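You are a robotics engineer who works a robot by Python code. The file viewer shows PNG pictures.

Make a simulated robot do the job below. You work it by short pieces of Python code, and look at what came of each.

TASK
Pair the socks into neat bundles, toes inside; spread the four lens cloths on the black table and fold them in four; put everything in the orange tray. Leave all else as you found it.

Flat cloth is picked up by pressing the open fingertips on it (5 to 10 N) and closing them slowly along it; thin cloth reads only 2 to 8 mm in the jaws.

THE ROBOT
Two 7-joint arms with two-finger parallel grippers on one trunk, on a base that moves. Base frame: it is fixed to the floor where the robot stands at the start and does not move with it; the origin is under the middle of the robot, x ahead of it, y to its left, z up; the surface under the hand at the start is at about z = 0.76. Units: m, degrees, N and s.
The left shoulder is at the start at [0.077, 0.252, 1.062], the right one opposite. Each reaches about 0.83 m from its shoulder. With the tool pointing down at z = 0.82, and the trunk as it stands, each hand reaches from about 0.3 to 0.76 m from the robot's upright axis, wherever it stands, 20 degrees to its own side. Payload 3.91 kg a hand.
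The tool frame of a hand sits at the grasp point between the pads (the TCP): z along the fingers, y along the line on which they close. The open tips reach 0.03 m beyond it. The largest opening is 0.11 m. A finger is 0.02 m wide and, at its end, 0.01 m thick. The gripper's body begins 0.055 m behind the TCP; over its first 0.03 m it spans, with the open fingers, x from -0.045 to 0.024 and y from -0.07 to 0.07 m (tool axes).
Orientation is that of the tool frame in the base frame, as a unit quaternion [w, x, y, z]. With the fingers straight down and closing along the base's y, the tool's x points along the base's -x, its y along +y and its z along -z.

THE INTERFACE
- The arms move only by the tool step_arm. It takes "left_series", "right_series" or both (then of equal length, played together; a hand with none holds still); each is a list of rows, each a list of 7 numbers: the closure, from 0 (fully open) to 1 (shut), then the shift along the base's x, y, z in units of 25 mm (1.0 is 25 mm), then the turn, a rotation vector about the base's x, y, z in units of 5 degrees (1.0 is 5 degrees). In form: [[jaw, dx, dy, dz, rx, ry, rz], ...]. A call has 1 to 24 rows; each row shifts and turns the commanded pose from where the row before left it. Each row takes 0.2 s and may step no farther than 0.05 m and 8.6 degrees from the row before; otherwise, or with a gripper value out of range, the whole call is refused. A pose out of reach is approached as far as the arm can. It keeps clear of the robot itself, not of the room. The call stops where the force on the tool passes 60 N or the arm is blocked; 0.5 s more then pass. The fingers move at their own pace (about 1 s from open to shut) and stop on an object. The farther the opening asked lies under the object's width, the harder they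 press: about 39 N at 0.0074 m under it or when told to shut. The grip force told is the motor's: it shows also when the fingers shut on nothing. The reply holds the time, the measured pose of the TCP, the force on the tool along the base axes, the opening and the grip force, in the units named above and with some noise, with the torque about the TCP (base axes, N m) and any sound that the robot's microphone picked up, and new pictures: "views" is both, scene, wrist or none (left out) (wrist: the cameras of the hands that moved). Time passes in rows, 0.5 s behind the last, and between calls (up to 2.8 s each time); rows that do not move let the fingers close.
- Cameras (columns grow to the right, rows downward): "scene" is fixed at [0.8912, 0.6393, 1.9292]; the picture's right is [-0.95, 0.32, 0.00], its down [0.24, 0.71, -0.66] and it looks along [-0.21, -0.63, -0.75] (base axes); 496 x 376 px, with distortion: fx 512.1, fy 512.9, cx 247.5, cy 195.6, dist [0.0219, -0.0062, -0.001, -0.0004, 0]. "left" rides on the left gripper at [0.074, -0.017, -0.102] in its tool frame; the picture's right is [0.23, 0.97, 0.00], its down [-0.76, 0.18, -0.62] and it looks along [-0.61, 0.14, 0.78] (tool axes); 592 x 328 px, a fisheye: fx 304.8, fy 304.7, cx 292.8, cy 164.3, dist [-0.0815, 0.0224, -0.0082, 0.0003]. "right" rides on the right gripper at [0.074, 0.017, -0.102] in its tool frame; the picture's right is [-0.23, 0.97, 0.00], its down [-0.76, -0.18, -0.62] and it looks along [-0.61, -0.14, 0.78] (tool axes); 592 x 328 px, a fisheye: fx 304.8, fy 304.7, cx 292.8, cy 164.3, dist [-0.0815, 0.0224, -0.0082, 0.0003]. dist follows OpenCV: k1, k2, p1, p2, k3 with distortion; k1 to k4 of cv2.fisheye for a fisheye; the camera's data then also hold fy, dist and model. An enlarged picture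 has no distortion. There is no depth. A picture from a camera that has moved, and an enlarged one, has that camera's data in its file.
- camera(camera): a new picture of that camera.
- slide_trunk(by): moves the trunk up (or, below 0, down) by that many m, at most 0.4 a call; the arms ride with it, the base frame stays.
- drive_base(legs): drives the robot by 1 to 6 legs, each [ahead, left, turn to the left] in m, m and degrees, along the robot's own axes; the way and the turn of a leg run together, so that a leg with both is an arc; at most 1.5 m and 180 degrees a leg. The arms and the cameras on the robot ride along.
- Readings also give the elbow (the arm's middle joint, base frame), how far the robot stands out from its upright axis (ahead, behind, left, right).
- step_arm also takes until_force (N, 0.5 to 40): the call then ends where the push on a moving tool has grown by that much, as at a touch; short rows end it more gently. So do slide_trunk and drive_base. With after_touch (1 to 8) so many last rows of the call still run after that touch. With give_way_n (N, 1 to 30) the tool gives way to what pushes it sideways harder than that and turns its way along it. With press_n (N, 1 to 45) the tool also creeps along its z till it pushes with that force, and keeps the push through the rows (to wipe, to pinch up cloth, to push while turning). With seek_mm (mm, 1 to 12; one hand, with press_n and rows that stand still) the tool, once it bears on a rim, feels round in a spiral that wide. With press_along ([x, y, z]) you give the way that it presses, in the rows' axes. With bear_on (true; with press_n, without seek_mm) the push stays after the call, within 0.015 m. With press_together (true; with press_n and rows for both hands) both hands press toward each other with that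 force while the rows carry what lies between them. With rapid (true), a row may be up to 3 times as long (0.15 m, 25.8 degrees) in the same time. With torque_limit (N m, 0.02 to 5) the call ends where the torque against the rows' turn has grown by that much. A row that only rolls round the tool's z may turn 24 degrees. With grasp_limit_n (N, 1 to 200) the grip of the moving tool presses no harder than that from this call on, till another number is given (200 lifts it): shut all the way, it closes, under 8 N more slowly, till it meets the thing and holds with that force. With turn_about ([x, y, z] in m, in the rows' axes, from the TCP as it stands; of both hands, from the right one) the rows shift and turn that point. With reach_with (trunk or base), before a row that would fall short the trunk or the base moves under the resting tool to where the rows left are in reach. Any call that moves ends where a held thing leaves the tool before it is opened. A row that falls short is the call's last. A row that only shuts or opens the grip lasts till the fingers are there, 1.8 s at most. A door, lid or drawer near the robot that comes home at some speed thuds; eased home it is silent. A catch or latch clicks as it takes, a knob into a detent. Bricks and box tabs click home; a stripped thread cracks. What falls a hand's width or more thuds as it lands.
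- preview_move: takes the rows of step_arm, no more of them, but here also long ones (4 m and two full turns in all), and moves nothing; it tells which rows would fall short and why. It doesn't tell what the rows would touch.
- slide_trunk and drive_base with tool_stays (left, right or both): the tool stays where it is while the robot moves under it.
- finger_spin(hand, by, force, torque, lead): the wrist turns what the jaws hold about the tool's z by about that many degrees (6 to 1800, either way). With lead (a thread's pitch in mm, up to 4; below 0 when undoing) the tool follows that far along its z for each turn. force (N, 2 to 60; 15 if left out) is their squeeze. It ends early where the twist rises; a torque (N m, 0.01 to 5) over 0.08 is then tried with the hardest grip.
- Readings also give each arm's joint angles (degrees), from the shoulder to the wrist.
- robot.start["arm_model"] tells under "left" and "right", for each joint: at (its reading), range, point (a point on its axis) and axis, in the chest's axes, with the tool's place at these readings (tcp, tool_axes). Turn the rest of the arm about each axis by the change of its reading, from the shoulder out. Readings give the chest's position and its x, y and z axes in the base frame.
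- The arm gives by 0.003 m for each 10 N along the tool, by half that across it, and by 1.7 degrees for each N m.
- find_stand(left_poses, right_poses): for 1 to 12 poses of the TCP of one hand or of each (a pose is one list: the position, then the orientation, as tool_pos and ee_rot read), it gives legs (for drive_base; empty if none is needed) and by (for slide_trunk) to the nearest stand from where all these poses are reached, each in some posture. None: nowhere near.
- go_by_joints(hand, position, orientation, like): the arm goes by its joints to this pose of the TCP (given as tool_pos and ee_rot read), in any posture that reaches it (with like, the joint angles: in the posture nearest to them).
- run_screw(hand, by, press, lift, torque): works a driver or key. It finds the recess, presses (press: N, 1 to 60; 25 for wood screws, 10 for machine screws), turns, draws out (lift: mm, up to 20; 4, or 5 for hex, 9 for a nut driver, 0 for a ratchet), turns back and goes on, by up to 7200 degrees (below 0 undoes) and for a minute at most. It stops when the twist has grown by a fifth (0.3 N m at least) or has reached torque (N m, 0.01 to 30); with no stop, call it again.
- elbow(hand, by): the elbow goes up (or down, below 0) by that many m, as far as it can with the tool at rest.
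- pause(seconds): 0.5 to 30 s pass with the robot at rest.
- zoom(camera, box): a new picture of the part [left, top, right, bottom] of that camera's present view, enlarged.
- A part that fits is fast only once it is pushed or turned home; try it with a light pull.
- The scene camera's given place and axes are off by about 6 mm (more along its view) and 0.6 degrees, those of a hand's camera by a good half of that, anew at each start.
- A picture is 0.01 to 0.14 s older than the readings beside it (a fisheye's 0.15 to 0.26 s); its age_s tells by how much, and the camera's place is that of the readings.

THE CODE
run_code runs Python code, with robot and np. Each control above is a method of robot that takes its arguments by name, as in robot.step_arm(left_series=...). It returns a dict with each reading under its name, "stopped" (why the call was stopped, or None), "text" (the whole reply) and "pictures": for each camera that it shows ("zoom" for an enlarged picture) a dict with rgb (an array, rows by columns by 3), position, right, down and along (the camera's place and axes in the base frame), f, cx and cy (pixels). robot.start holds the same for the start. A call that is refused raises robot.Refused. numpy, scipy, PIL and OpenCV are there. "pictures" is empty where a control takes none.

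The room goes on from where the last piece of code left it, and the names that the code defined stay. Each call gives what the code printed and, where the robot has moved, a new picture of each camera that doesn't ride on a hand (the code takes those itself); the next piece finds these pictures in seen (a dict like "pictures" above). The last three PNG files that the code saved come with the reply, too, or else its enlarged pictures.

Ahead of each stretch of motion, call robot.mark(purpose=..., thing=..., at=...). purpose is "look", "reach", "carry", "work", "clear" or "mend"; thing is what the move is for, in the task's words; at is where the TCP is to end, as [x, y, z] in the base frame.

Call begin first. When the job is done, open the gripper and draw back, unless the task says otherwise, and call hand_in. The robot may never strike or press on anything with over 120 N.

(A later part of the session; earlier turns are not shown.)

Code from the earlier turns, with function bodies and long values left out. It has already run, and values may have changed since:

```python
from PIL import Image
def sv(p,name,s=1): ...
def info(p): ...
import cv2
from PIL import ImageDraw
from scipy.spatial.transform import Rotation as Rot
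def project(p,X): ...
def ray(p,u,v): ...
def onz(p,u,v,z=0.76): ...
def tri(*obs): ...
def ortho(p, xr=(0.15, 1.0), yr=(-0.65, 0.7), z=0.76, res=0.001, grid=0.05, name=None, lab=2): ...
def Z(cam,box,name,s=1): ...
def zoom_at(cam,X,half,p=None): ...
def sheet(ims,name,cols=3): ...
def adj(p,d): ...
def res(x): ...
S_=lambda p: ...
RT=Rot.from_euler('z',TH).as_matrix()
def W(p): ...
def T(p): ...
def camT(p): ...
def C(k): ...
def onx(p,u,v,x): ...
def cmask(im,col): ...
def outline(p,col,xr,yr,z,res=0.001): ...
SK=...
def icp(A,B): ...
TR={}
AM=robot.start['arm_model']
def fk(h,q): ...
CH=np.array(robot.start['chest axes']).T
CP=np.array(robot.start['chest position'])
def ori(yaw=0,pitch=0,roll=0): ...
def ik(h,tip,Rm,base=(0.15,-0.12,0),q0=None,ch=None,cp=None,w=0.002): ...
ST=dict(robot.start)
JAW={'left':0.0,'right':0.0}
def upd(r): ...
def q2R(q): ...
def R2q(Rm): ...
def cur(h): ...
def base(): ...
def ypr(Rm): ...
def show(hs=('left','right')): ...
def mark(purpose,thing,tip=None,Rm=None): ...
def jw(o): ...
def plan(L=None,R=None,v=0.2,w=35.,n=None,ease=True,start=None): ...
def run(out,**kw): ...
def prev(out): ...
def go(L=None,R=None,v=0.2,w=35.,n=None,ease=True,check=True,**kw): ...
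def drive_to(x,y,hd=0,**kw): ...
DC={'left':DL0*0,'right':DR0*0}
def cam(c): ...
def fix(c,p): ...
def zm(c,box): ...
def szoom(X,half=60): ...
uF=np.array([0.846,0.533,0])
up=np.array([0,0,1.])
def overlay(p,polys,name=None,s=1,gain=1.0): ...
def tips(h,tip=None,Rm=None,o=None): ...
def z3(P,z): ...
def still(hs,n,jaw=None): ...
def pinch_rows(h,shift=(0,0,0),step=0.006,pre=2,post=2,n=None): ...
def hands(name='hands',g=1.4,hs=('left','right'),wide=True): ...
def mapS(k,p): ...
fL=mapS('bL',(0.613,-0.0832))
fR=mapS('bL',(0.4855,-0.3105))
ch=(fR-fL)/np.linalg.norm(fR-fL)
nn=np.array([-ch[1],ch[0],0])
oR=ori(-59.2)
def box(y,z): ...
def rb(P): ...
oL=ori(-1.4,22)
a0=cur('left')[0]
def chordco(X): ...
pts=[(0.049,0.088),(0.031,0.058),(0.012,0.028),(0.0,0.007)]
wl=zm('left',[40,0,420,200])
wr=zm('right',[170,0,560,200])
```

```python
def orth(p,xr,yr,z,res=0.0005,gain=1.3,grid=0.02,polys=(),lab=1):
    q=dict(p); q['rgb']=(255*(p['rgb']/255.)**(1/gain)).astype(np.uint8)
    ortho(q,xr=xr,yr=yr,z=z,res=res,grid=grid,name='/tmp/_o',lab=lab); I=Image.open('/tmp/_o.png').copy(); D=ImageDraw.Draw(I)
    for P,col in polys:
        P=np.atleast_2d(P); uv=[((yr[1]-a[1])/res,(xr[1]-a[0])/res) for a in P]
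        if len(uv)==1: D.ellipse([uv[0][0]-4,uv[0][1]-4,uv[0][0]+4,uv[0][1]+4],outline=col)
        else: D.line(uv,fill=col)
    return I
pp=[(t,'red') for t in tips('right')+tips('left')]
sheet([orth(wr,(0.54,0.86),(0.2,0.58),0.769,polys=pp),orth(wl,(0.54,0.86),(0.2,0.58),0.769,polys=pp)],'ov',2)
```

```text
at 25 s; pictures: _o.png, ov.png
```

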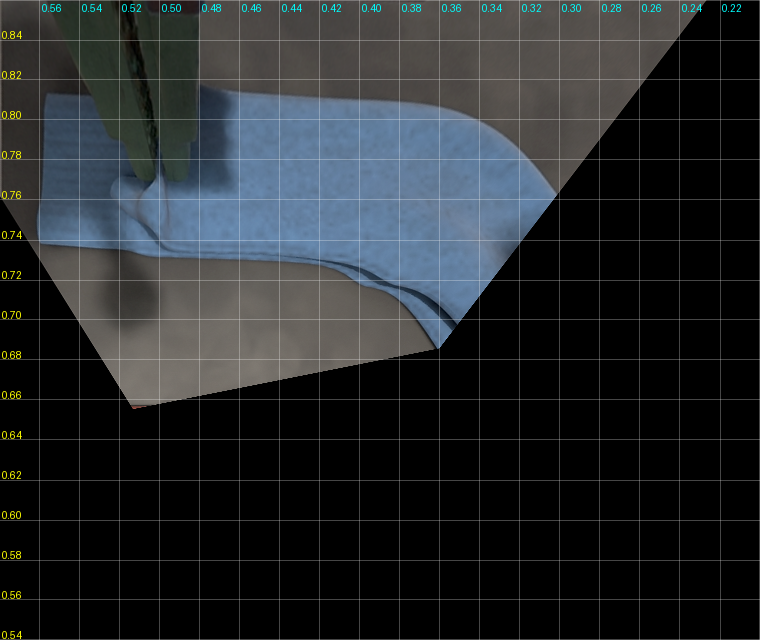

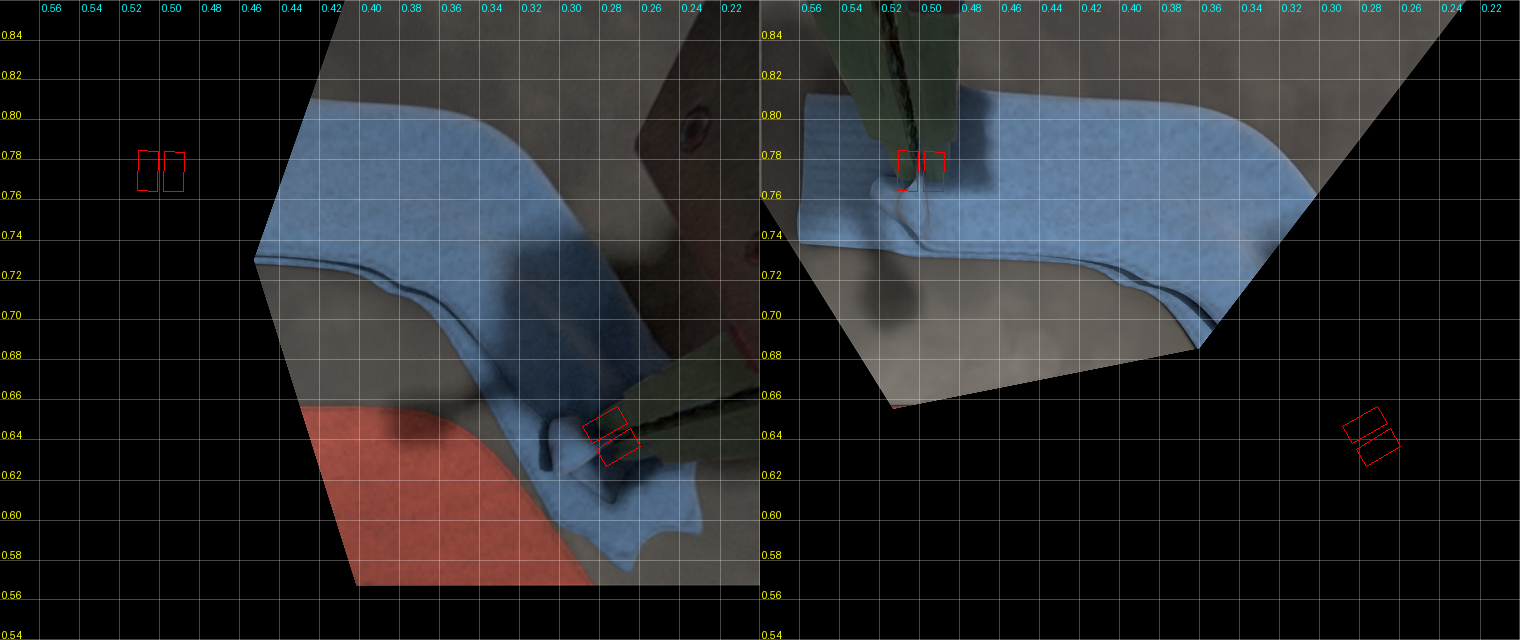

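```python
pL,pR=cur('left')[0],cur('right')[0]
go(L=[(pL+[-0.001,0,-0.007],ori(-1.4,5))],R=[(pR+0.007*np.array([-0.533,0.846,0])-up*0.006,)],n=2); show()
run(still(['left','right'],4),press_n=3); show()
```

```text
t 26.1 stopped None base [ 0.129  0.354 13.264]
  left tip [0.7732 0.4987 0.7714] ypr [-1.4  5.2  0.3] F [-0.   0.1  1.7] open 0.0032 grip 30.6 q [122, -6, -108, 40, -79, 74, -149] elb [0.48 0.63 1.05]
  right tip [0.6378 0.2804 0.768 ] ypr [-59.5   0.2  -0. ] F [ 0.1 -0.5  0.1] open 0.0032 grip 31.4 q [-43, 142, 58, 111, 93, -65, 142] elb [0.57 0.01 1.11]
  > left joints allow a turn about the tool's z of: [20.0, -320.0]
  > right joints allow a turn about the tool's z of: [30.0, -310.0]
t 27.6 stopped None base [ 0.129  0.354 13.264]
  left tip [0.773  0.4988 0.771 ] ypr [-1.4  5.2  0.4] F [ 0.4 -0.   2.3] open 0.0032 grip 30.5 q [122, -6, -108, 40, -79, 74, -149] elb [0.48 0.63 1.05]
  right tip [0.6374 0.2805 0.7652] ypr [-59.5  -0.    0. ] F [ 0.7 -0.8  3.6] open 0.0032 grip 31.4 q [-43, 142, 58, 111, 93, -65, 142] elb [0.57 0.01 1.11]
  > left joints allow a turn about the tool's z of: [20.0, -320.0]
  > right joints allow a turn about the tool's z of: [30.0, -310.0]
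at 28 s; pictures: scene
```

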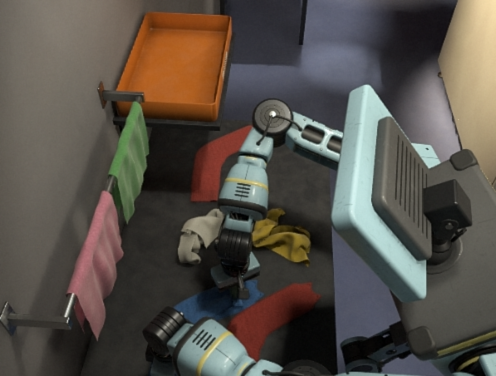

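```python
def open_rows(h,o1,shift=(0,0,0),n=5,post=1):
    d=W(shift)/n/0.025; o0=max(ST[h+'_opening'],0.004)
    rows=[[jw(o),*d,0,0,0] for o in np.linspace(o0,o1,n+1)[1:]]+[[jw(o1),0,0,0,0,0,0]]*post
    return np.array(rows,float)
uF2=np.r_[TR['bL'][0]@uF[:2],0]
run({'left':open_rows('left',0.045,(0,0.02,0)),'right':open_rows('right',0.045,-0.02*uF2)},press_n=3); show()
hands()
```

```text
t 29.0 stopped None base [ 0.129  0.354 13.264]
  left tip [0.7733 0.5184 0.77  ] ypr [-1.4  4.9  0.3] F [-0.1 -1.   2.6] open 0.0446 grip 0.0 q [122, -4, -108, 41, -79, 74, -150] elb [0.48 0.65 1.05]
  right tip [0.6197 0.2705 0.7655] ypr [-59.2   0.2   0.1] F [0.9 0.8 2.5] open 0.0448 grip 0.0 q [-42, 140, 57, 116, 91, -65, 144] elb [ 0.57 -0.    1.12]
  > left joints allow a turn about the tool's z of: [20.0, -330.0]
  > right joints allow a turn about the tool's z of: [30.0, -310.0]
at 29 s; pictures: scene, hands.png
```

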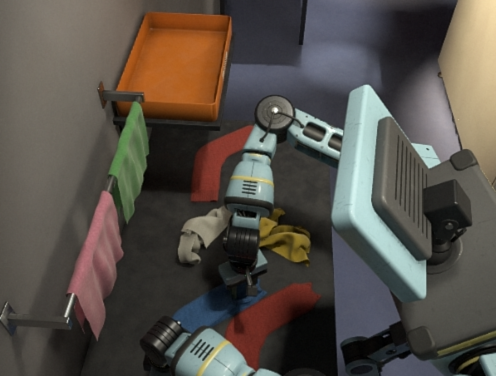

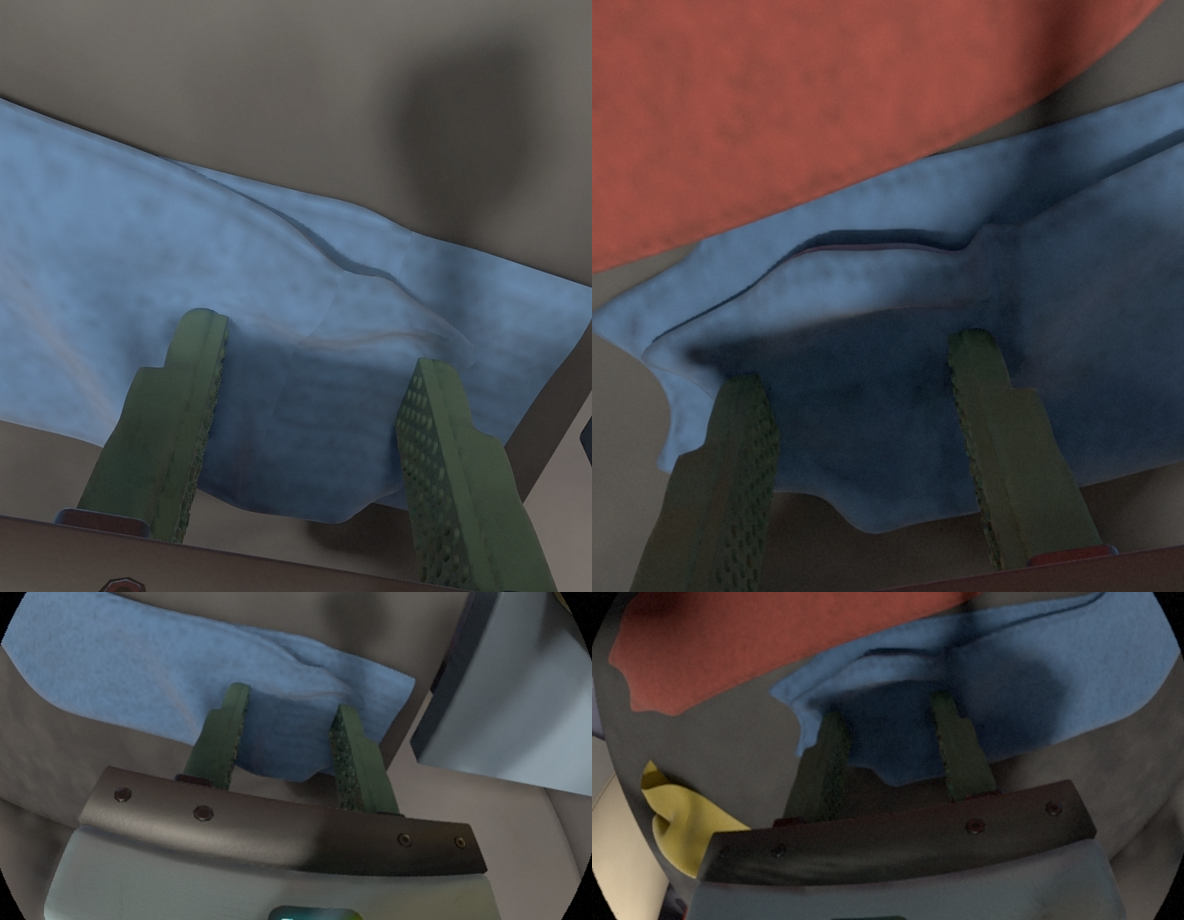

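```python
pL=cur('left')[0]
mark('clear','blue sock',pL+[-0.02,0.02,0.07])
go(L=[(pL+up*0.02,),(pL+[-0.02,0.02,0.07],)],v=0.12); show(['left'])
wl=zm('left',[40,0,420,200]); wr=zm('right',[170,0,560,200])
sheet([orth(wr,(0.54,0.86),(0.2,0.58),0.769,grid=0.04),orth(wl,(0.54,0.86),(0.2,0.58),0.769,grid=0.04)],'ov',2)
hands(hs=('left',))
```

```text
t 30.5 stopped None base [ 0.129  0.354 13.264]
  left tip [0.7527 0.5385 0.8389] ypr [-1.4  5.1  0.3] F [0.1 0.1 0.3] open 0.0446 grip 0.0 q [130, 5, -106, 57, -78, 77, -145] elb [0.47 0.7  1.1 ]
  > left joints allow a turn about the tool's z of: [20.0, -330.0]
at 31 s; pictures: scene, _o.png, ov.png, hands.png
```

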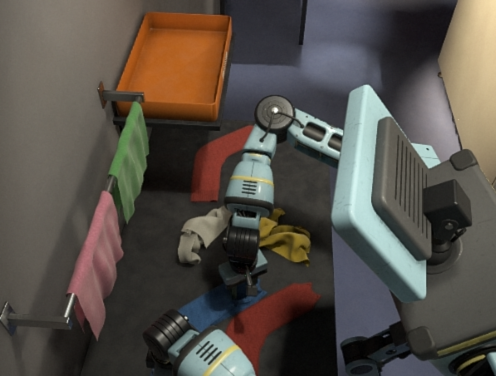

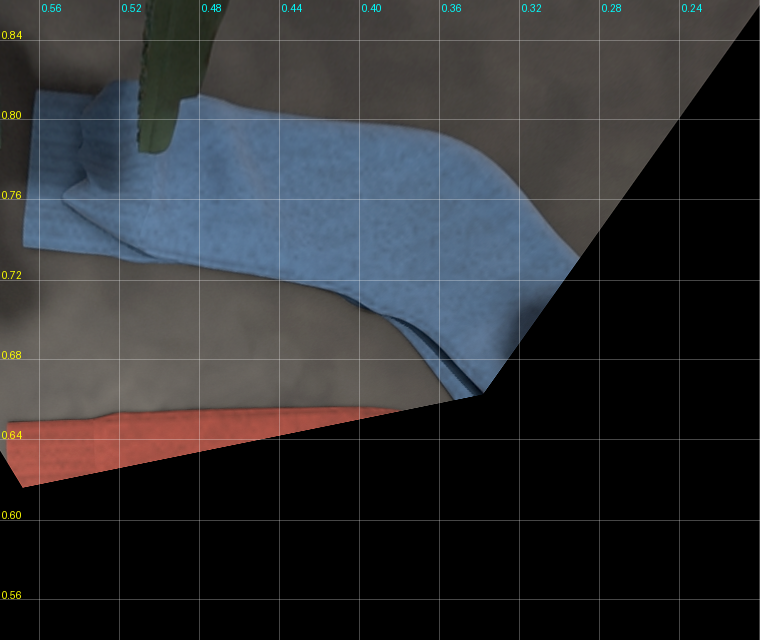

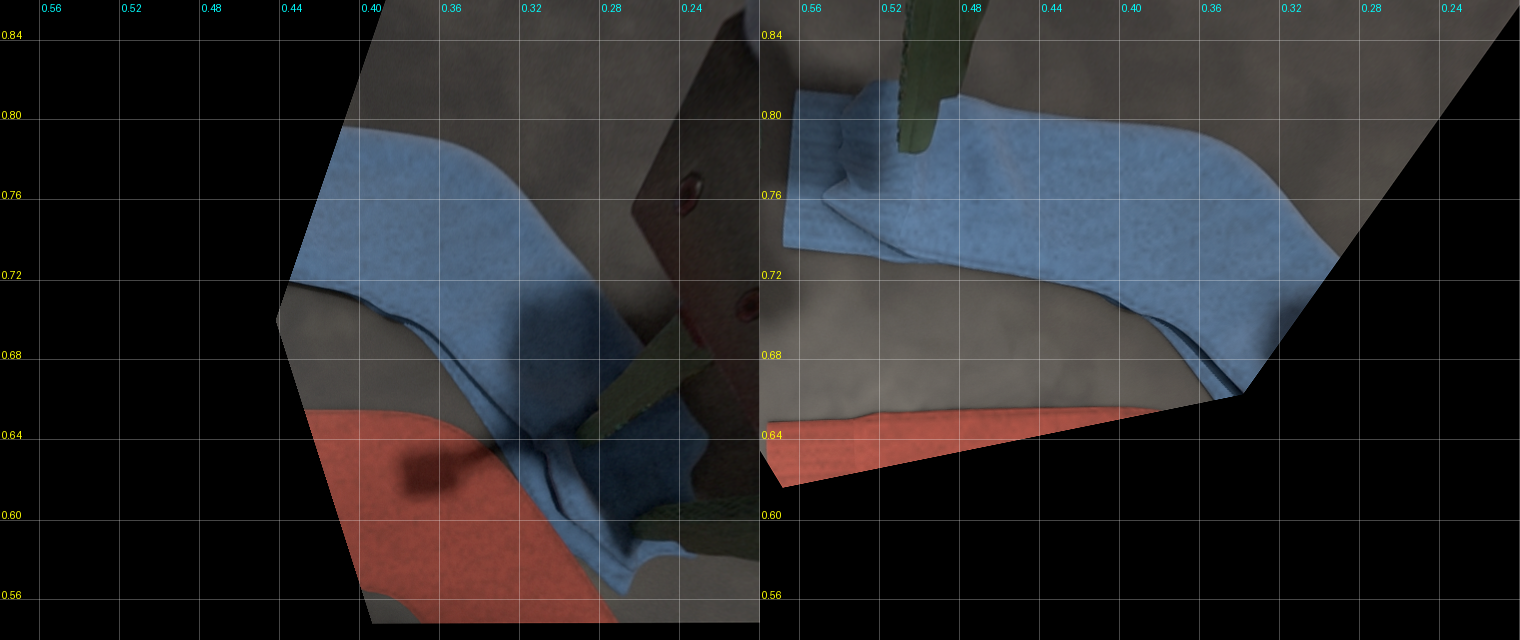

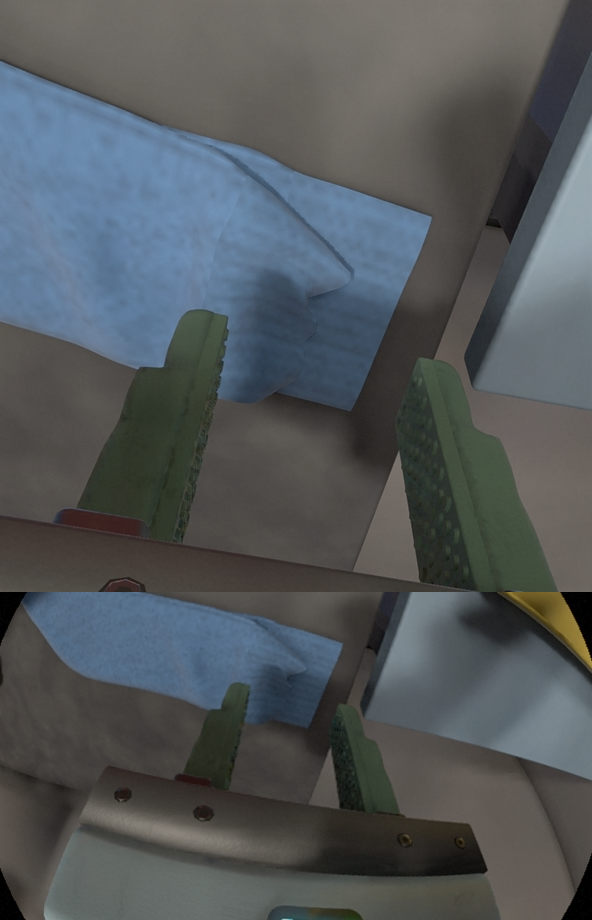

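```python
_orth=orth
def orth(p,xr,yr,z,res=0.0005,gain=1.3,grid=0.02,polys=(),lab=1):
    q=dict(p); q['rgb']=(255*(p['rgb']/255.)**(1/gain)).astype(np.uint8)
    I=Image.fromarray(ortho(q,xr=xr,yr=yr,z=z,res=res)); D=ImageDraw.Draw(I,'RGBA')
    if grid:
        for i in range(int(np.ceil(xr[0]/grid)),int(xr[1]/grid)+1):
            r=(xr[1]-i*grid)/res; D.line([(0,r),(I.width,r)],fill=(255,255,255,50))
            if i%lab==0: D.text((2,r-11),'%.2f'%(i*grid),fill=(255,255,0,255))
        for i in range(int(np.ceil(yr[0]/grid)),int(yr[1]/grid)+1):
            c=(yr[1]-i*grid)/res; D.line([(c,0),(c,I.height)],fill=(255,255,255,50))
            if i%lab==0: D.text((c+2,2),'%.2f'%(i*grid),fill=(0,255,255,255))
    for P,col in polys:
        P=np.atleast_2d(P); uv=[((yr[1]-a[1])/res,(xr[1]-a[0])/res) for a in P]
        if len(uv)==1: D.ellipse([uv[0][0]-4,uv[0][1]-4,uv[0][0]+4,uv[0][1]+4],outline=col)
        else: D.line(uv,fill=col)
    return I
def fkT(h,q,b=None):
    b=b or base(); Rb=Rot.from_euler('z',b[2],degrees=True).as_matrix(); ob=np.array([b[0],b[1],0])
    p,Rq,pts,_=fk(h,q); Rm=Rb@CH@Rq; return Rb@(CH@p+CP)+ob+0.03*Rm[:,2],Rm,(pts@CH.T+CP)@Rb.T+ob
b=base()
qa,e,P=ik('right',(0.56,0.17,0.93),ori(-50),base=b,q0=ST['right_joint angles'],w=0.02);print(qa.round(),e,P[3])
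rng=np.random.default_rng(0); sols=[]
for i in range(14):
    q0=np.array([100,40,-100,100,0,0,0])+rng.uniform(-1,1,7)*[30,25,40,20,150,90,160]
    q,e,P=ik('right',(0.60,0.02,0.97),ori(-40),base=b,q0=q0,w=0.03)
    if e<0.01 and not any(np.abs(q-s_).max()<12 for s_ in sols): sols.append(q); print(q.round(),round(e,4),P[3].round(2))
for q in sols:
    if q[1]<90:
        print('to',q.round())
        for t in np.linspace(0,1,7):
            tp,Rm,P=fkT('right',qa+(q-qa)*t); print('   ',tp.round(2),Rm[:,2].round(2),'elb',P[3].round(2),'wr',P[5].round(2))
```

```text
[ -2. 121.  44. 133. 113. -77. 123.] 0.00028821058247484186 [ 0.4464 -0.1109  1.2086]
[ 36. 116.   3. 119. 116. -84.  81.] 0.0002 [ 0.35 -0.16  1.21]
[122.  85. -66. 119. -78. 111. -90.] 0.0011 [ 0.39 -0.18  1.07]
[  36.  117.    2.  119.  -63.   82. -100.] 0.0002 [ 0.35 -0.16  1.22]
[ 122.   85.  -66.  119.  102. -111.   90.] 0.0011 [ 0.39 -0.18  1.07]
to [122.  85. -66. 119. -78. 111. -90.]
    [0.56 0.17 0.93] [-0.  0. -1.] elb [ 0.45 -0.11  1.21] wr [0.56 0.17 1.15]
    [0.71 0.18 1.03] [ 0.65  0.33 -0.68] elb [ 0.39 -0.15  1.21] wr [0.57 0.11 1.18]
    [0.73 0.18 1.16] [ 0.78  0.61 -0.11] elb [ 0.35 -0.17  1.18] wr [0.56 0.05 1.19]
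    [0.66 0.2  1.21] [0.45 0.89 0.11] elb [ 0.33 -0.19  1.14] wr [0.56 0.01 1.19]
    [0.59 0.2  1.13] [ 0.07  0.98 -0.2 ] elb [ 0.34 -0.2   1.1 ] wr [ 0.57 -0.01  1.18]
    [0.57 0.14 1.02] [-0.07  0.68 -0.73] elb [ 0.36 -0.19  1.08] wr [ 0.58 -0.    1.18]
    [0.6  0.02 0.97] [ 0.  0. -1.] elb [ 0.39 -0.18  1.07] wr [0.6  0.02 1.19]
to [ 122.   85.  -66.  119.  102. -111.   90.]
    [0.56 0.17 0.93] [-0.  0. -1.] elb [ 0.45 -0.11  1.21] wr [0.56 0.17 1.15]
    [0.58 0.1  0.96] [ 0.06 -0.04 -1.  ] elb [ 0.39 -0.15  1.21] wr [0.57 0.11 1.18]
    [0.58 0.04 0.97] [ 0.08 -0.03 -1.  ] elb [ 0.35 -0.17  1.18] wr [0.56 0.05 1.19]
    [0.58 0.01 0.97] [ 0.07  0.02 -1.  ] elb [ 0.33 -0.19  1.14] wr [0.56 0.01 1.19]
    [0.58 0.   0.96] [ 0.04  0.06 -1.  ] elb [ 0.34 -0.2   1.1 ] wr [ 0.57 -0.01  1.18]
    [0.59 0.01 0.96] [ 0.01  0.06 -1.  ] elb [ 0.36 -0.19  1.08] wr [ 0.58 -0.    1.18]
    [0.6  0.02 0.97] [ 0.  0. -1.] elb [ 0.39 -0.18  1.07] wr [0.6  0.02 1.19]
at 31 s; pictures: none, as the robot has not moved
```

```python
pR=cur('right')[0]; pL=cur('left')[0]
mark('clear','blue sock',(0.56,0.17,0.93))
go(L=[(pL+[-0.02,0,0.01],),((0.63,0.52,0.89),ori(13,25))],R=[(pR+up*0.025,),((0.57,0.16,0.92),ori(-50))],v=0.2); show()
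def gbj(h,tip,Rm,like=None):
    tcp=W(np.asarray(tip,float)-0.03*Rm[:,2]); kw={} if like is None else {'like':[float(a) for a in like]}
    return upd(robot.go_by_joints(hand=h,position=[float(a) for a in tcp],orientation=[float(a) for a in R2q(RT@Rm)],**kw))
q,e,P=ik('right',(0.64,0.04,0.91),ori(-41),base=base(),q0=[122,75,-75,115,102,-105,90],w=0.03);print(q.round(),e,P[3])
mark('reach','red sock',(0.633,-0.335,0.77))
gbj('right',(0.64,0.04,0.91),ori(-41),like=q); show()
```

```text
t 32.6 stopped None base [ 0.129  0.354 13.264]
  left tip [0.6307 0.5201 0.8897] ypr [12.9 24.7 -0.3] F [1.1 0.5 2. ] open 0.0446 grip 0.1 q [146, 19, -111, 111, -99, 70, -87] elb [0.42 0.77 1.18]
  right tip [0.5698 0.1594 0.9184] ypr [-50.   -0.1  -0.1] F [-0.3 -0.1 -0.4] open 0.0448 grip 0.0 q [-19, 114, 62, 131, 106, -87, 124] elb [ 0.46 -0.13  1.15]
  > left joints allow a turn about the tool's z of: [80.0, -280.0]
  > right joints allow a turn about the tool's z of: [50.0, -290.0]
[ 121.   80.  -76.  115.   95. -101.   90.] 0.0007112663277324861 [ 0.4204 -0.1678  1.0672]
t 38.1 stopped None base [ 0.129  0.354 13.264]
  left tip [0.6308 0.5202 0.8897] ypr [12.9 24.7 -0.3] F [1.  0.4 1.8] open 0.0446 grip 0.0 q [147, 19, -112, 111, -98, 69, -87] elb [0.42 0.77 1.19]
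  right tip [0.6402 0.0396 0.9098] ypr [-41.3  -0.4   0. ] F [-0.1 -0.2 -0.7] open 0.0448 grip 0.1 q [116, 80, -70, 115, 95, -102, 90] elb [ 0.42 -0.17  1.06]
at 38 s; pictures: scene
```

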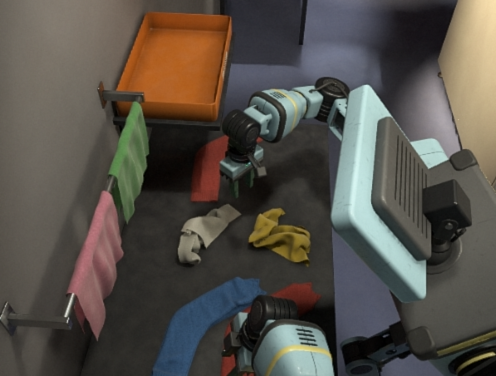

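```python
def legs_to(*targets):
    bx,by,bh=base(); legs=[]
    for x,y,hd in targets:
        th=np.radians(hd-bh); c,s_=np.cos(np.radians(bh)),np.sin(np.radians(bh))
        d=np.array([[c,s_],[-s_,c]])@np.array([x-bx,y-by])
        if abs(th)>1e-3: d=np.linalg.solve(np.array([[np.sin(th),-(1-np.cos(th))],[1-np.cos(th),np.sin(th)]])/th,d)
        legs.append([float(d[0]),float(d[1]),float(np.degrees(th))]); bx,by,bh=x,y,hd
    return upd(robot.drive_base(legs=legs))
legs_to((0.10,0.30,0),(0.10,0.03,0)); show()
gC=mapS('rR',(0.613,-0.051)); gT=mapS('rR',np.array([0.437,-0.340])+0.024*uF[:2]); gC[2]=0.7665+0.005; gT[2]=0.7625
oC=ori(3.7,33); oT=ori(-57.8+3.7); print(gC,gT)
for h,g,o in(('left',gC,oC),('right',gT,oT)):
    q,e,P=ik(h,g+up*0.03,o,base=base(),q0=ST[h+'_joint angles'],w=0.02);print(h,q.round(),round(e,4),P[3],P[5])
go(L=[(gC+[-0.05,0.01,0.055],oC,0.036),(gC+up*0.028,oC)],R=[(gT+[-0.02,-0.03,0.065],oT,0.036),(gT+up*0.03,oT)],v=0.18); show()
zl=zm('left',[170,0,400,200]); zr=zm('right',[190,0,420,200])
sheet([overlay(z,[(z3(SK['rR'],0.767),'yellow')]+[(t,'red') for t in tips(h)]+[(t,'white') for t in tips(h,g+up*0.002)],s=1.4,gain=1.6) for z,h,g in((zl,'left',gC),(zr,'right',gT))],'ov',2)
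```

```text
t 42.2 stopped None base [ 0.105  0.03  -0.136]
  left tip [0.6262 0.079  0.89  ] ypr [-0.3 24.8 -0.2] F [1.  0.3 2. ] open 0.0446 grip 0.1 q [147, 19, -112, 111, -98, 69, -87] elb [0.48 0.37 1.19]
  right tip [ 0.5257 -0.391   0.9098] ypr [-54.3   0.    0.2] F [ 0.2 -0.1 -0.1] open 0.0448 grip 0.0 q [116, 80, -70, 115, 95, -102, 90] elb [ 0.26 -0.54  1.06]
[ 0.7617 -0.0566  0.7715] [ 0.624  -0.3422  0.7625]
left [ 119.   -7. -101.   62. -121.   72.  -98.] 0.0003 [0.5076 0.2082 1.0409] [ 0.6421 -0.0642  0.986 ]
right [113.  62. -86.  99.  85. -86.  91.] 0.0002 [ 0.3614 -0.5027  1.0351] [ 0.624  -0.3422  1.0125]
t 44.5 stopped None base [ 0.105  0.029 -0.136]
  left tip [ 0.7613 -0.056   0.7994] ypr [ 3.8 32.9 -0. ] F [1.2 0.1 2.6] open 0.0356 grip 0.0 q [128, -12, -116, 59, -106, 63, -96] elb [0.5  0.19 1.08]
  right tip [ 0.6243 -0.3416  0.7923] ypr [-53.9  -0.1  -0.1] F [-0.3 -0.1  0. ] open 0.0359 grip 0.1 q [107, 61, -77, 98, 82, -90, 90] elb [ 0.36 -0.5   1.02]
  > left joints allow a turn about the tool's z of: [60.0, -290.0]
  > right joints allow a turn about the tool's z of: [80.0, -260.0]
at 44 s; pictures: scene, ov.png
```

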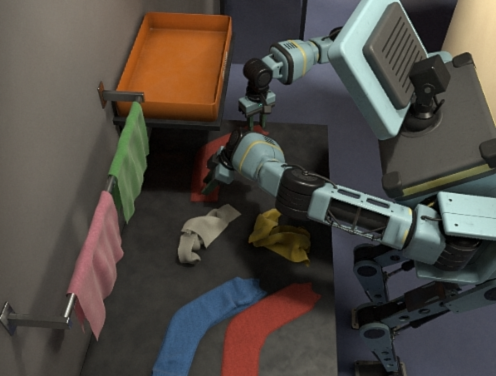

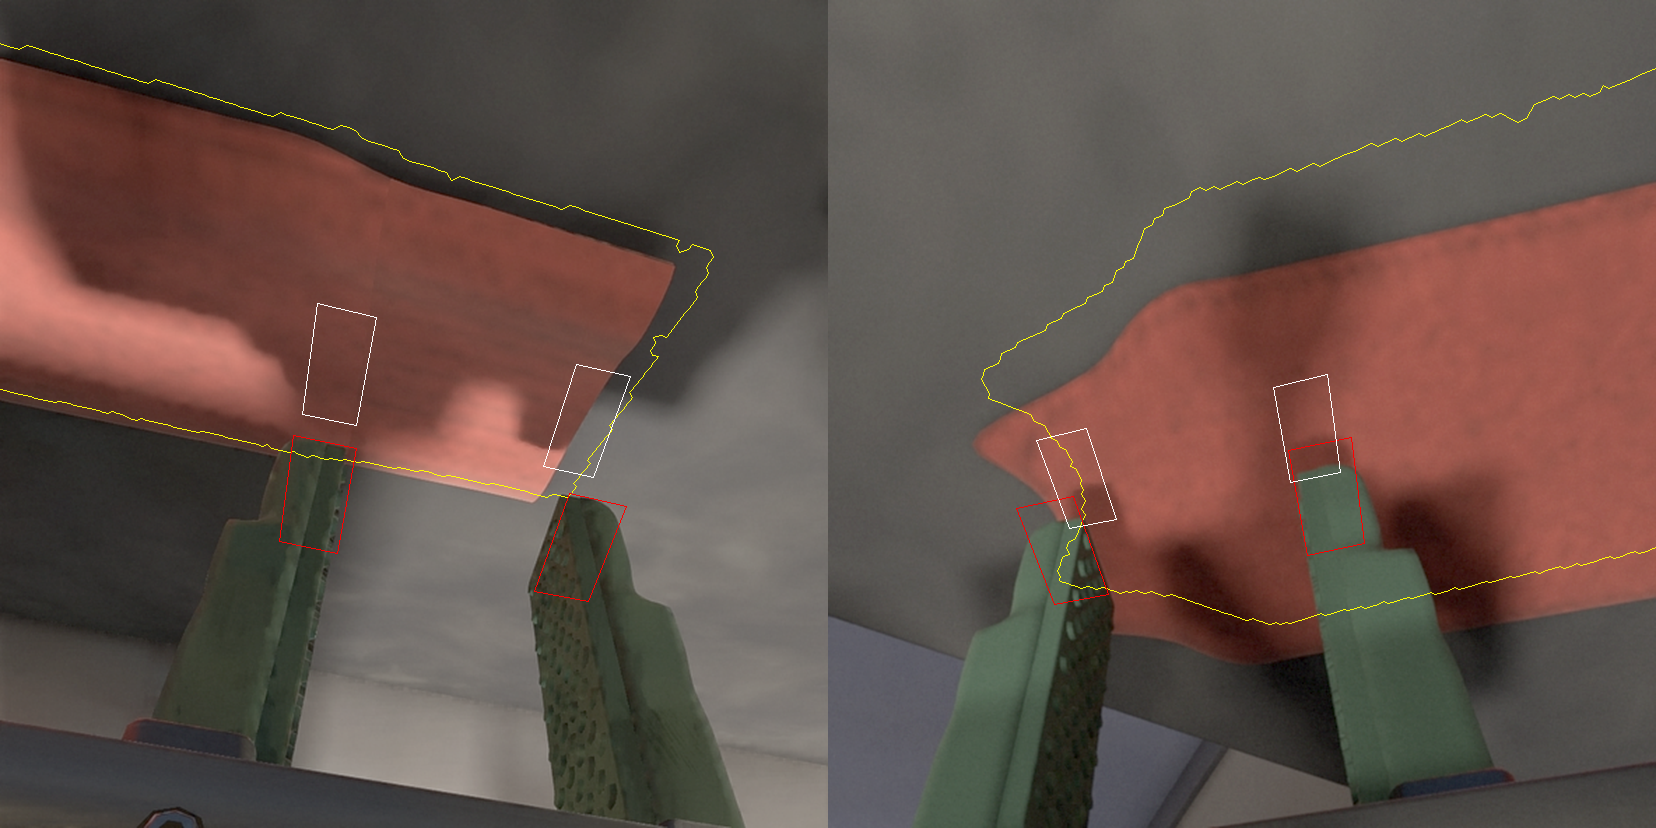

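```python
DC['left']=np.array([0,0.0011,0,0,0,0.]); DC['right']=np.array([0.002,-0.001,0,0,0,0.])
uR=np.r_[TR['rR'][0]@uF[:2],0]; lat=np.array([uR[1],-uR[0],0]); uL=np.r_[TR['rR'][0]@[0,-1.],0]
gC2=gC+[0.003,-0.0065,0]; gT2=gT+0.008*lat+0.002*uR
go(L=[(gC2+up*0.003,)],R=[(gT2+up*0.002,)],v=0.07)
run(still(['left','right'],5),press_n=7,press_along=[0,0,-1]); show()
hands(wide=False)
```

```text
t 46.9 stopped None base [ 0.105  0.029 -0.136]
  left tip [ 0.7645 -0.0634  0.772 ] ypr [ 3.9 33.2 -0.2] F [2.1 0.  6.6] open 0.0356 grip 0.0 q [124, -14, -117, 54, -107, 61, -96] elb [0.49 0.18 1.06]
  right tip [ 0.6298 -0.3478  0.7625] ypr [-54.1  -0.    0. ] F [-1.5 -1.   6.3] open 0.0356 grip 0.0 q [104, 60, -78, 95, 80, -87, 88] elb [ 0.36 -0.49  1.  ]
  > left joints allow a turn about the tool's z of: [10.0, -290.0]
  > right joints allow a turn about the tool's z of: [80.0, -260.0]
at 47 s; pictures: scene, hands.png
```

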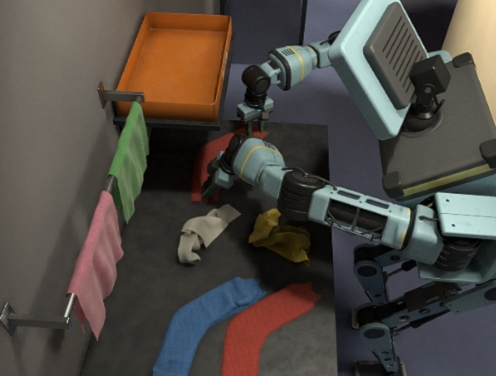

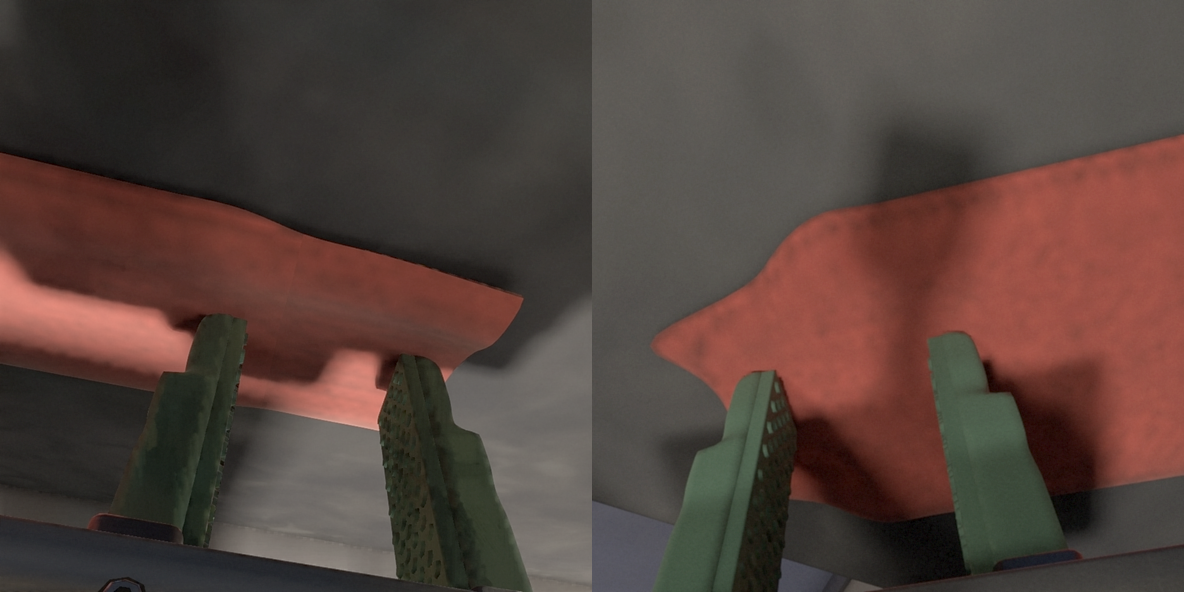

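```python
mark('work','red sock',gC2+0.014*uL,oC)
run({'left':pinch_rows('left',0.014*uL,n=5),'right':pinch_rows('right',0.014*uR,n=5)},press_n=8.5,press_along=[0,0,-1]); show()
hands(wide=False)
```

```text
STOPPED: stopped in row 8 (left hand): the arm was blocked (upper arm on the robot's body); the commanded pose is now the measured one
t 49.1 stopped stopped in row 8 (left hand): the arm was blocked (upper arm on the robot's body); the commanded pose is now the measured one base [ 0.105  0.029 -0.136]
  left tip [ 0.7681 -0.0742  0.7722] ypr [ 4.5 33.2 -0.4] F [1.3 0.2 4.4] open 0.0032 grip 25.9 q [123, -16, -116, 50, -107, 61, -98] elb [0.49 0.17 1.05]
  right tip [ 0.6414 -0.3395  0.7627] ypr [-54.1   0.    0.3] F [-0.5 -0.3  1.5] open 0.003 grip 39.1 q [104, 58, -78, 93, 80, -87, 88] elb [ 0.37 -0.49  1.  ]
  > left joints allow a turn about the tool's z of: [10.0, -280.0]
  > right joints allow a turn about the tool's z of: [80.0, -260.0]
  > the left upper arm leant on something, up to 60 N
  > hardest press of base, trunk or arm so far: 58 N
  > stops so far: 1
  > stopped in row 8 (left hand): the arm was blocked (upper arm on the robot's body); the commanded pose is now the measured one
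at 49 s; hardest press of base, trunk or arm so far: 58 N; pictures: scene, hands.png
```

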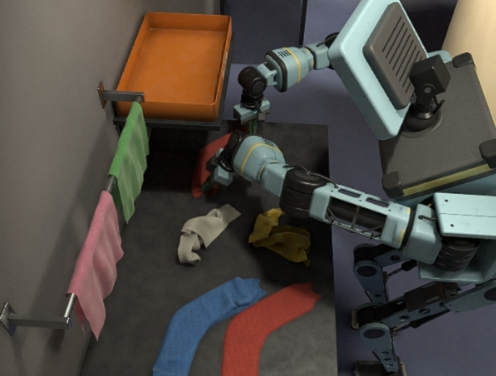

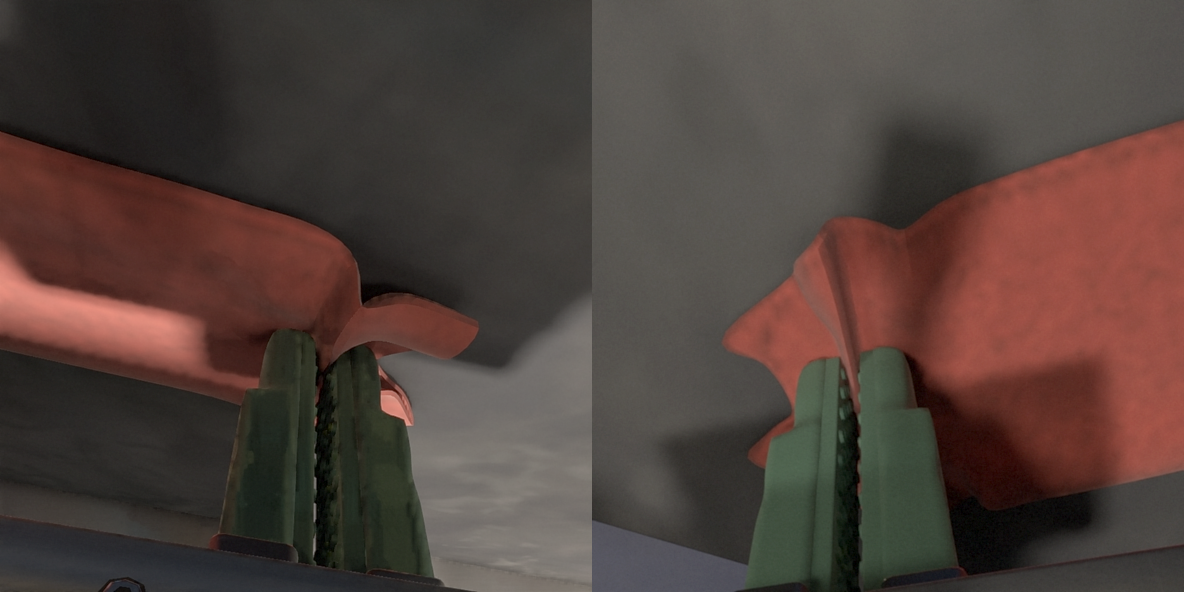

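```python
hL,hR=cur('left')[0].copy(),cur('right')[0].copy(); print(hL,hR,np.linalg.norm(hL-hR))
JAW['left']=JAW['right']=1.0
mark('carry','red sock',(0.608,0.53,0.78))
d1=np.array([-0.06,0.045,0.055]); d2=np.array([-0.15,0.12,0.185])
go(L=[(hL+d1,ori(4,31)),(hL+d2-up*0.005,ori(3.7,18))],R=[(hR+d1,),(hR+d2,)],v=0.15); show()
hands()
```

```text
[ 0.7681 -0.0742  0.7722] [ 0.6414 -0.3395  0.7627] 0.29411566442315723
t 51.8 stopped None base [ 0.105  0.029 -0.136]
  left tip [0.618  0.0453 0.9515] ypr [ 3.4 17.9  0.3] F [ 0.6 -0.1  1.3] open 0.0032 grip 25.1 q [148, 14, -102, 100, -84, 80, -92] elb [0.48 0.34 1.2 ]
  right tip [ 0.4907 -0.2203  0.9469] ypr [-53.8  -0.1   0.3] F [-0.1  0.2 -0.6] open 0.0032 grip 39.2 q [123, 59, -69, 129, 104, -106, 126] elb [ 0.37 -0.49  1.07]
  > left joints allow a turn about the tool's z of: [80.0, -270.0]
  > right joints allow a turn about the tool's z of: [40.0, -300.0]
  > the left upper arm leant on something, up to 6 N
  > hardest press of base, trunk or arm so far: 58 N
  > stops so far: 1
at 52 s; hardest press of base, trunk or arm so far: 58 N; pictures: scene, hands.png
```

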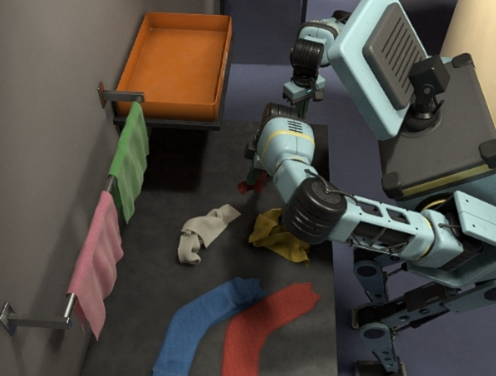

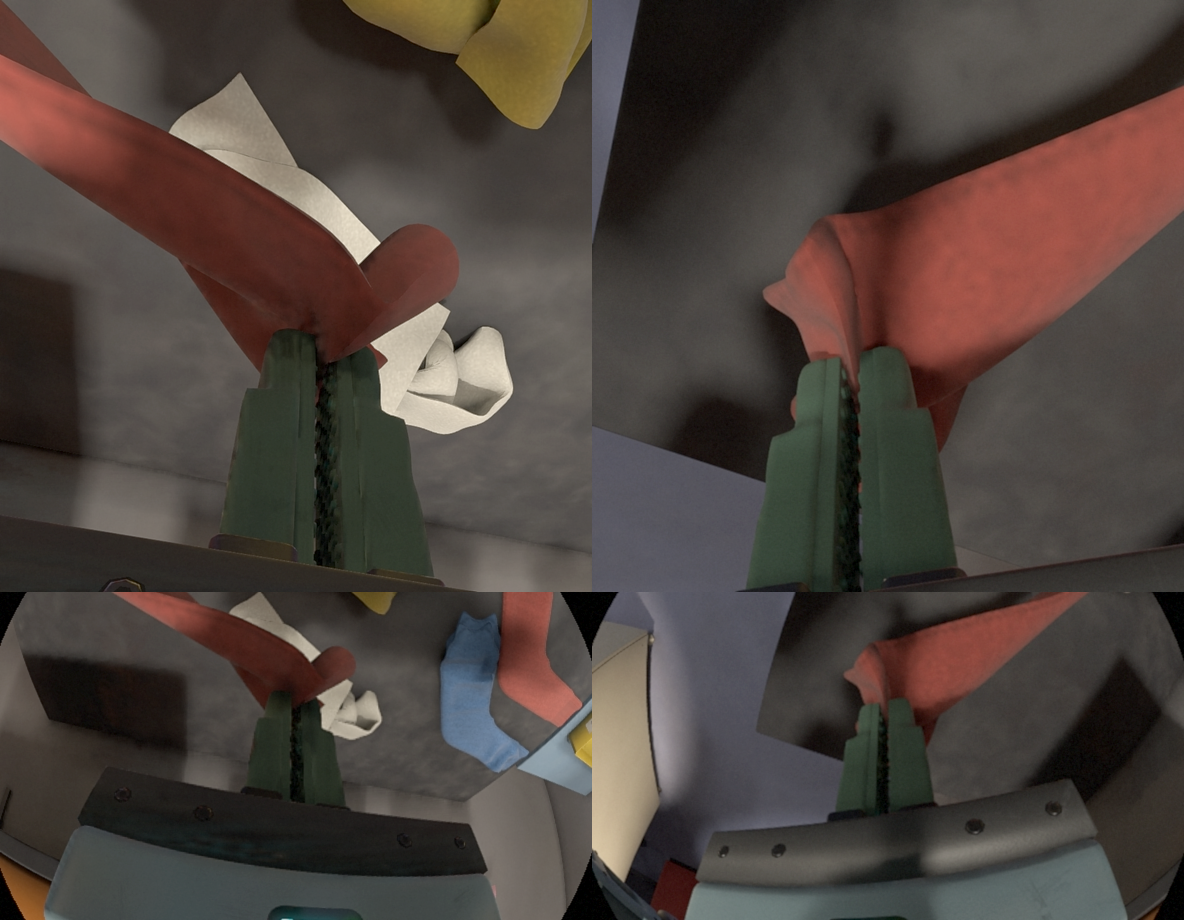

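```python
def track(h,path,b=None,q=None):
    b=b or base(); q=np.array(ST[h+'_joint angles'] if q is None else q,float); Rb=Rot.from_euler('z',b[2],degrees=True).as_matrix(); ob=np.array([b[0],b[1],0])
    M=Rb@CH; rg=np.array(AM[h]['range']); Q=[];E=[];PP=[]
    for tip,Rm in zip(path[0],path[1].as_matrix()):
        pt=M.T@(tip-0.03*Rm[:,2]-ob-Rb@CP); Rt=M.T@Rm
        for it in range(12):
            p,Rq,pts,ax=fk(h,q); e=np.r_[pt-p,0.2*cv2.Rodrigues(Rt@Rq.T)[0].ravel()]
            if np.linalg.norm(e)<2e-4: break
            J=np.r_[np.cross(ax,p-pts).T,0.2*ax.T]
            dq=np.degrees(J.T@np.linalg.solve(J@J.T+2e-4*np.eye(6),e)); 
            sat=((q+dq>rg[:,1])|(q+dq<rg[:,0]))
            if sat.any():
                J[:,sat]=0; dq=np.degrees(J.T@np.linalg.solve(J@J.T+2e-4*np.eye(6),e))
            q=np.clip(q+dq,rg[:,0],rg[:,1])
        Q.append(q.copy());E.append(np.linalg.norm(e));PP.append((pts@CH.T+CP)@Rb.T+ob)
    return np.array(Q),np.array(E),np.array(PP)
def dry(L=None,R=None,b=None,start=None,**kw):
    out,path=plan(L,R,start=start,**kw)
    for h in path:
        Q,E,PP=track(h,path[h],b); print(h,'rows',len(out[h]),'err',E.max().round(4),'min',Q.min(0).round().astype(int).tolist(),'max',Q.max(0).round().astype(int).tolist(),'end',Q[-1].round().astype(int).tolist(),'elb',PP[-1,3].round(2),'wr',PP[-1,5].round(2))
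    return out
def go(L=None,R=None,v=0.2,w=35.,n=None,ease=True,check=True,j2=-6,**kw):
    out,path=plan(L,R,v,w,n,ease)
    if check:
        t=prev(out)
        if t.strip()!='every row is in reach': raise RuntimeError('preview: '+t)
        for h in path:
            Q,E,PP=track(h,path[h])
            if Q[1:,1].min()<min(j2,Q[0,1]-1): raise RuntimeError('%s joint 2 would go to %.0f'%(h,Q[:,1].min()))
    return run(out,**kw)
def rode(b):
    b0=base(); Rz=Rot.from_euler('z',b[2]-b0[2],degrees=True).as_matrix()
    return {h:(Rz@(cur(h)[0]-[b0[0],b0[1],0])+[b[0],b[1],0],Rz@cur(h)[1]) for h in('left','right')}
fL=mapS('rL',(0.613,-0.069)); fR=mapS('rL',np.array([0.437,-0.340])+0.040*uF[:2]); fL[2]=0.771; fR[2]=0.7655; print(fL,fR,np.linalg.norm(fL-fR))
for b in[(0.10,0.25,0),(0.10,0.29,0),(0.12,0.27,0)]:
    print(b)
    dry(L=[(fL+[0.045,-0.025,0.1],ori(2,25)),(fL,ori(2,20))],R=[(fR+[0.045,-0.025,0.1],ori(-56)),(fR,)],b=b,start=rode(b))
    dry(L=[((0.45,0.26,0.77),ori(-56)),((0.6,0.45,0.78),ori(-15))],b=b,start=rode(b))
    dry(L=[((0.61,0.265,0.77),ori(-56))],b=b,start=rode(b))
    dry(L=[((0.76,0.45,0.78),ori(-15,10)),((0.77,0.54,0.77),ori(0,10)),((0.75,0.38,0.79),ori(0,10,-30))],b=b,start=rode(b))
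```

```text
[0.608  0.5253 0.771 ] [0.4744 0.2709 0.7655] 0.28736704403950025
(0.1, 0.25, 0)
left rows 12 err 0.0001 min [135, 15, -121, 102, -116, 62, -110] max [148, 57, -103, 121, -84, 80, -91] end [135, 57, -121, 121, -116, 62, -105] elb [0.38 0.77 1.09] wr [0.53 0.52 0.98]
right rows 12 err 0.0001 min [110, 11, -92, 108, 77, -106, 127] max [124, 59, -69, 130, 104, -90, 157] end [110, 11, -92, 111, 77, -90, 157] elb [ 0.5  -0.04  0.99] wr [0.47 0.27 0.99]
left rows 19 err 0.0001 min [132, 11, -118, 102, -95, 67, -131] max [148, 40, -103, 124, -84, 80, -90] end [136, 40, -118, 107, -85, 68, -131] elb [0.45 0.69 1.11] wr [0.6  0.45 1.  ]
left rows 11 err 0.0001 min [127, 12, -109, 89, -86, 72, -160] max [148, 16, -103, 102, -84, 80, -91] end [127, 12, -109, 89, -85, 72, -160] elb [0.51 0.54 1.08] wr [0.61 0.27 0.99]
left rows 16 err 0.0001 min [118, 15, -111, 69, -90, 53, -155] max [148, 39, -99, 102, -70, 80, -91] end [118, 34, -99, 74, -70, 53, -151] elb [0.47 0.66 1.04] wr [0.72 0.49 0.98]
(0.1, 0.29, 0)
left rows 11 err 0.0001 min [134, 15, -121, 102, -116, 63, -103] max [148, 50, -103, 121, -84, 80, -91] end [134, 50, -121, 121, -116, 63, -99] elb [0.41 0.78 1.1 ] wr [0.53 0.52 0.98]
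right rows 11 err 0.0001 min [109, 18, -91, 114, 76, -106, 127] max [123, 59, -69, 130, 104, -91, 155] end [109, 18, -91, 117, 76, -91, 155] elb [ 0.49 -0.04  0.99] wr [0.47 0.27 0.99]
left rows 20 err 0.0001 min [131, 5, -117, 102, -94, 67, -127] max [148, 34, -103, 118, -84, 80, -90] end [134, 34, -117, 105, -85, 68, -127] elb [0.46 0.7  1.11] wr [0.6  0.45 1.  ]
left rows 11 err 0.0002 min [126, 5, -108, 83, -86, 73, -160] max [148, 15, -103, 102, -84, 80, -91] end [126, 5, -108, 83, -84, 73, -160] elb [0.51 0.54 1.08] wr [0.61 0.27 0.99]
left rows 16 err 0.0001 min [118, 15, -111, 70, -90, 52, -150] max [148, 35, -98, 102, -72, 80, -91] end [118, 29, -98, 73, -72, 52, -146] elb [0.48 0.68 1.04] wr [0.72 0.49 0.98]
(0.12, 0.27, 0)
left rows 11 err 0.0001 min [135, 15, -122, 102, -118, 64, -104] max [149, 55, -103, 126, -84, 80, -91] end [135, 55, -122, 126, -118, 64, -99] elb [0.41 0.78 1.09] wr [0.53 0.52 0.98]
right rows 11 err 0.0001 min [110, 14, -93, 115, 77, -106, 127] max [124, 59, -69, 130, 104, -90, 160] end [110, 14, -93, 118, 77, -90, 160] elb [ 0.52 -0.03  0.99] wr [0.47 0.27 0.99]
left rows 20 err 0.0002 min [132, 7, -119, 102, -95, 67, -126] max [148, 38, -103, 123, -84, 80, -89] end [136, 38, -119, 111, -86, 68, -126] elb [0.47 0.71 1.11] wr [0.6  0.45 1.  ]
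left rows 11 err 0.0001 min [127, 9, -109, 91, -86, 72, -156] max [148, 15, -103, 102, -84, 80, -91] end [127, 9, -109, 91, -85, 72, -156] elb [0.53 0.55 1.08] wr [0.61 0.27 0.99]
left rows 16 err 0.0001 min [119, 15, -112, 76, -91, 51, -149] max [148, 40, -100, 102, -72, 80, -91] end [119, 34, -100, 80, -72, 51, -145] elb [0.49 0.69 1.04] wr [0.72 0.49 0.98]
at 52 s; hardest press of base, trunk or arm so far: 58 N; pictures: none, as the robot has not moved
```

```python
drive_to(0.11,0.27,0)
ch=(fR-fL); ch[2]=0; ch/=np.linalg.norm(ch); nn=np.array([-ch[1],ch[0],0])
oR=ori(-55.9)
go(L=[(fL+nn*0.055+up*0.125,ori(2,22))],R=[(fR+nn*0.055+up*0.125,oR)],v=0.18); show()
wl=zm('left',[40,0,420,200]); wr=zm('right',[170,0,560,200])
sheet([overlay(wl,[(z3(SK['rL'],0.767),'yellow')],s=1.4,gain=1.4),overlay(wr,[(z3(SK['rL'],0.764),'yellow')],s=1.4,gain=1.4)],'ov',2)
sv(szoom((0.56,0.33,0.82),90),'z1',2)
```

```text
t 57.2 stopped None base [0.104 0.275 0.164]
  left tip [0.6563 0.5007 0.896 ] ypr [ 2.  21.9  0.3] F [ 0.9 -0.1  1.7] open 0.0032 grip 25.4 q [146, 47, -112, 114, -98, 72, -110] elb [0.41 0.75 1.15]
  right tip [0.5235 0.2463 0.8903] ypr [-55.6   0.2  -0. ] F [ 0.3 -0.4  0.1] open 0.0032 grip 38.6 q [124, 19, -82, 111, 94, -97, 148] elb [ 0.51 -0.06  1.07]
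  > left joints allow a turn about the tool's z of: [60.0, -280.0]
  > right joints allow a turn about the tool's z of: [20.0, -320.0]
  > hardest press of base, trunk or arm so far: 58 N
  > stops so far: 1
at 57 s; hardest press of base, trunk or arm so far: 58 N; pictures: scene, ov.png, z1.png
```

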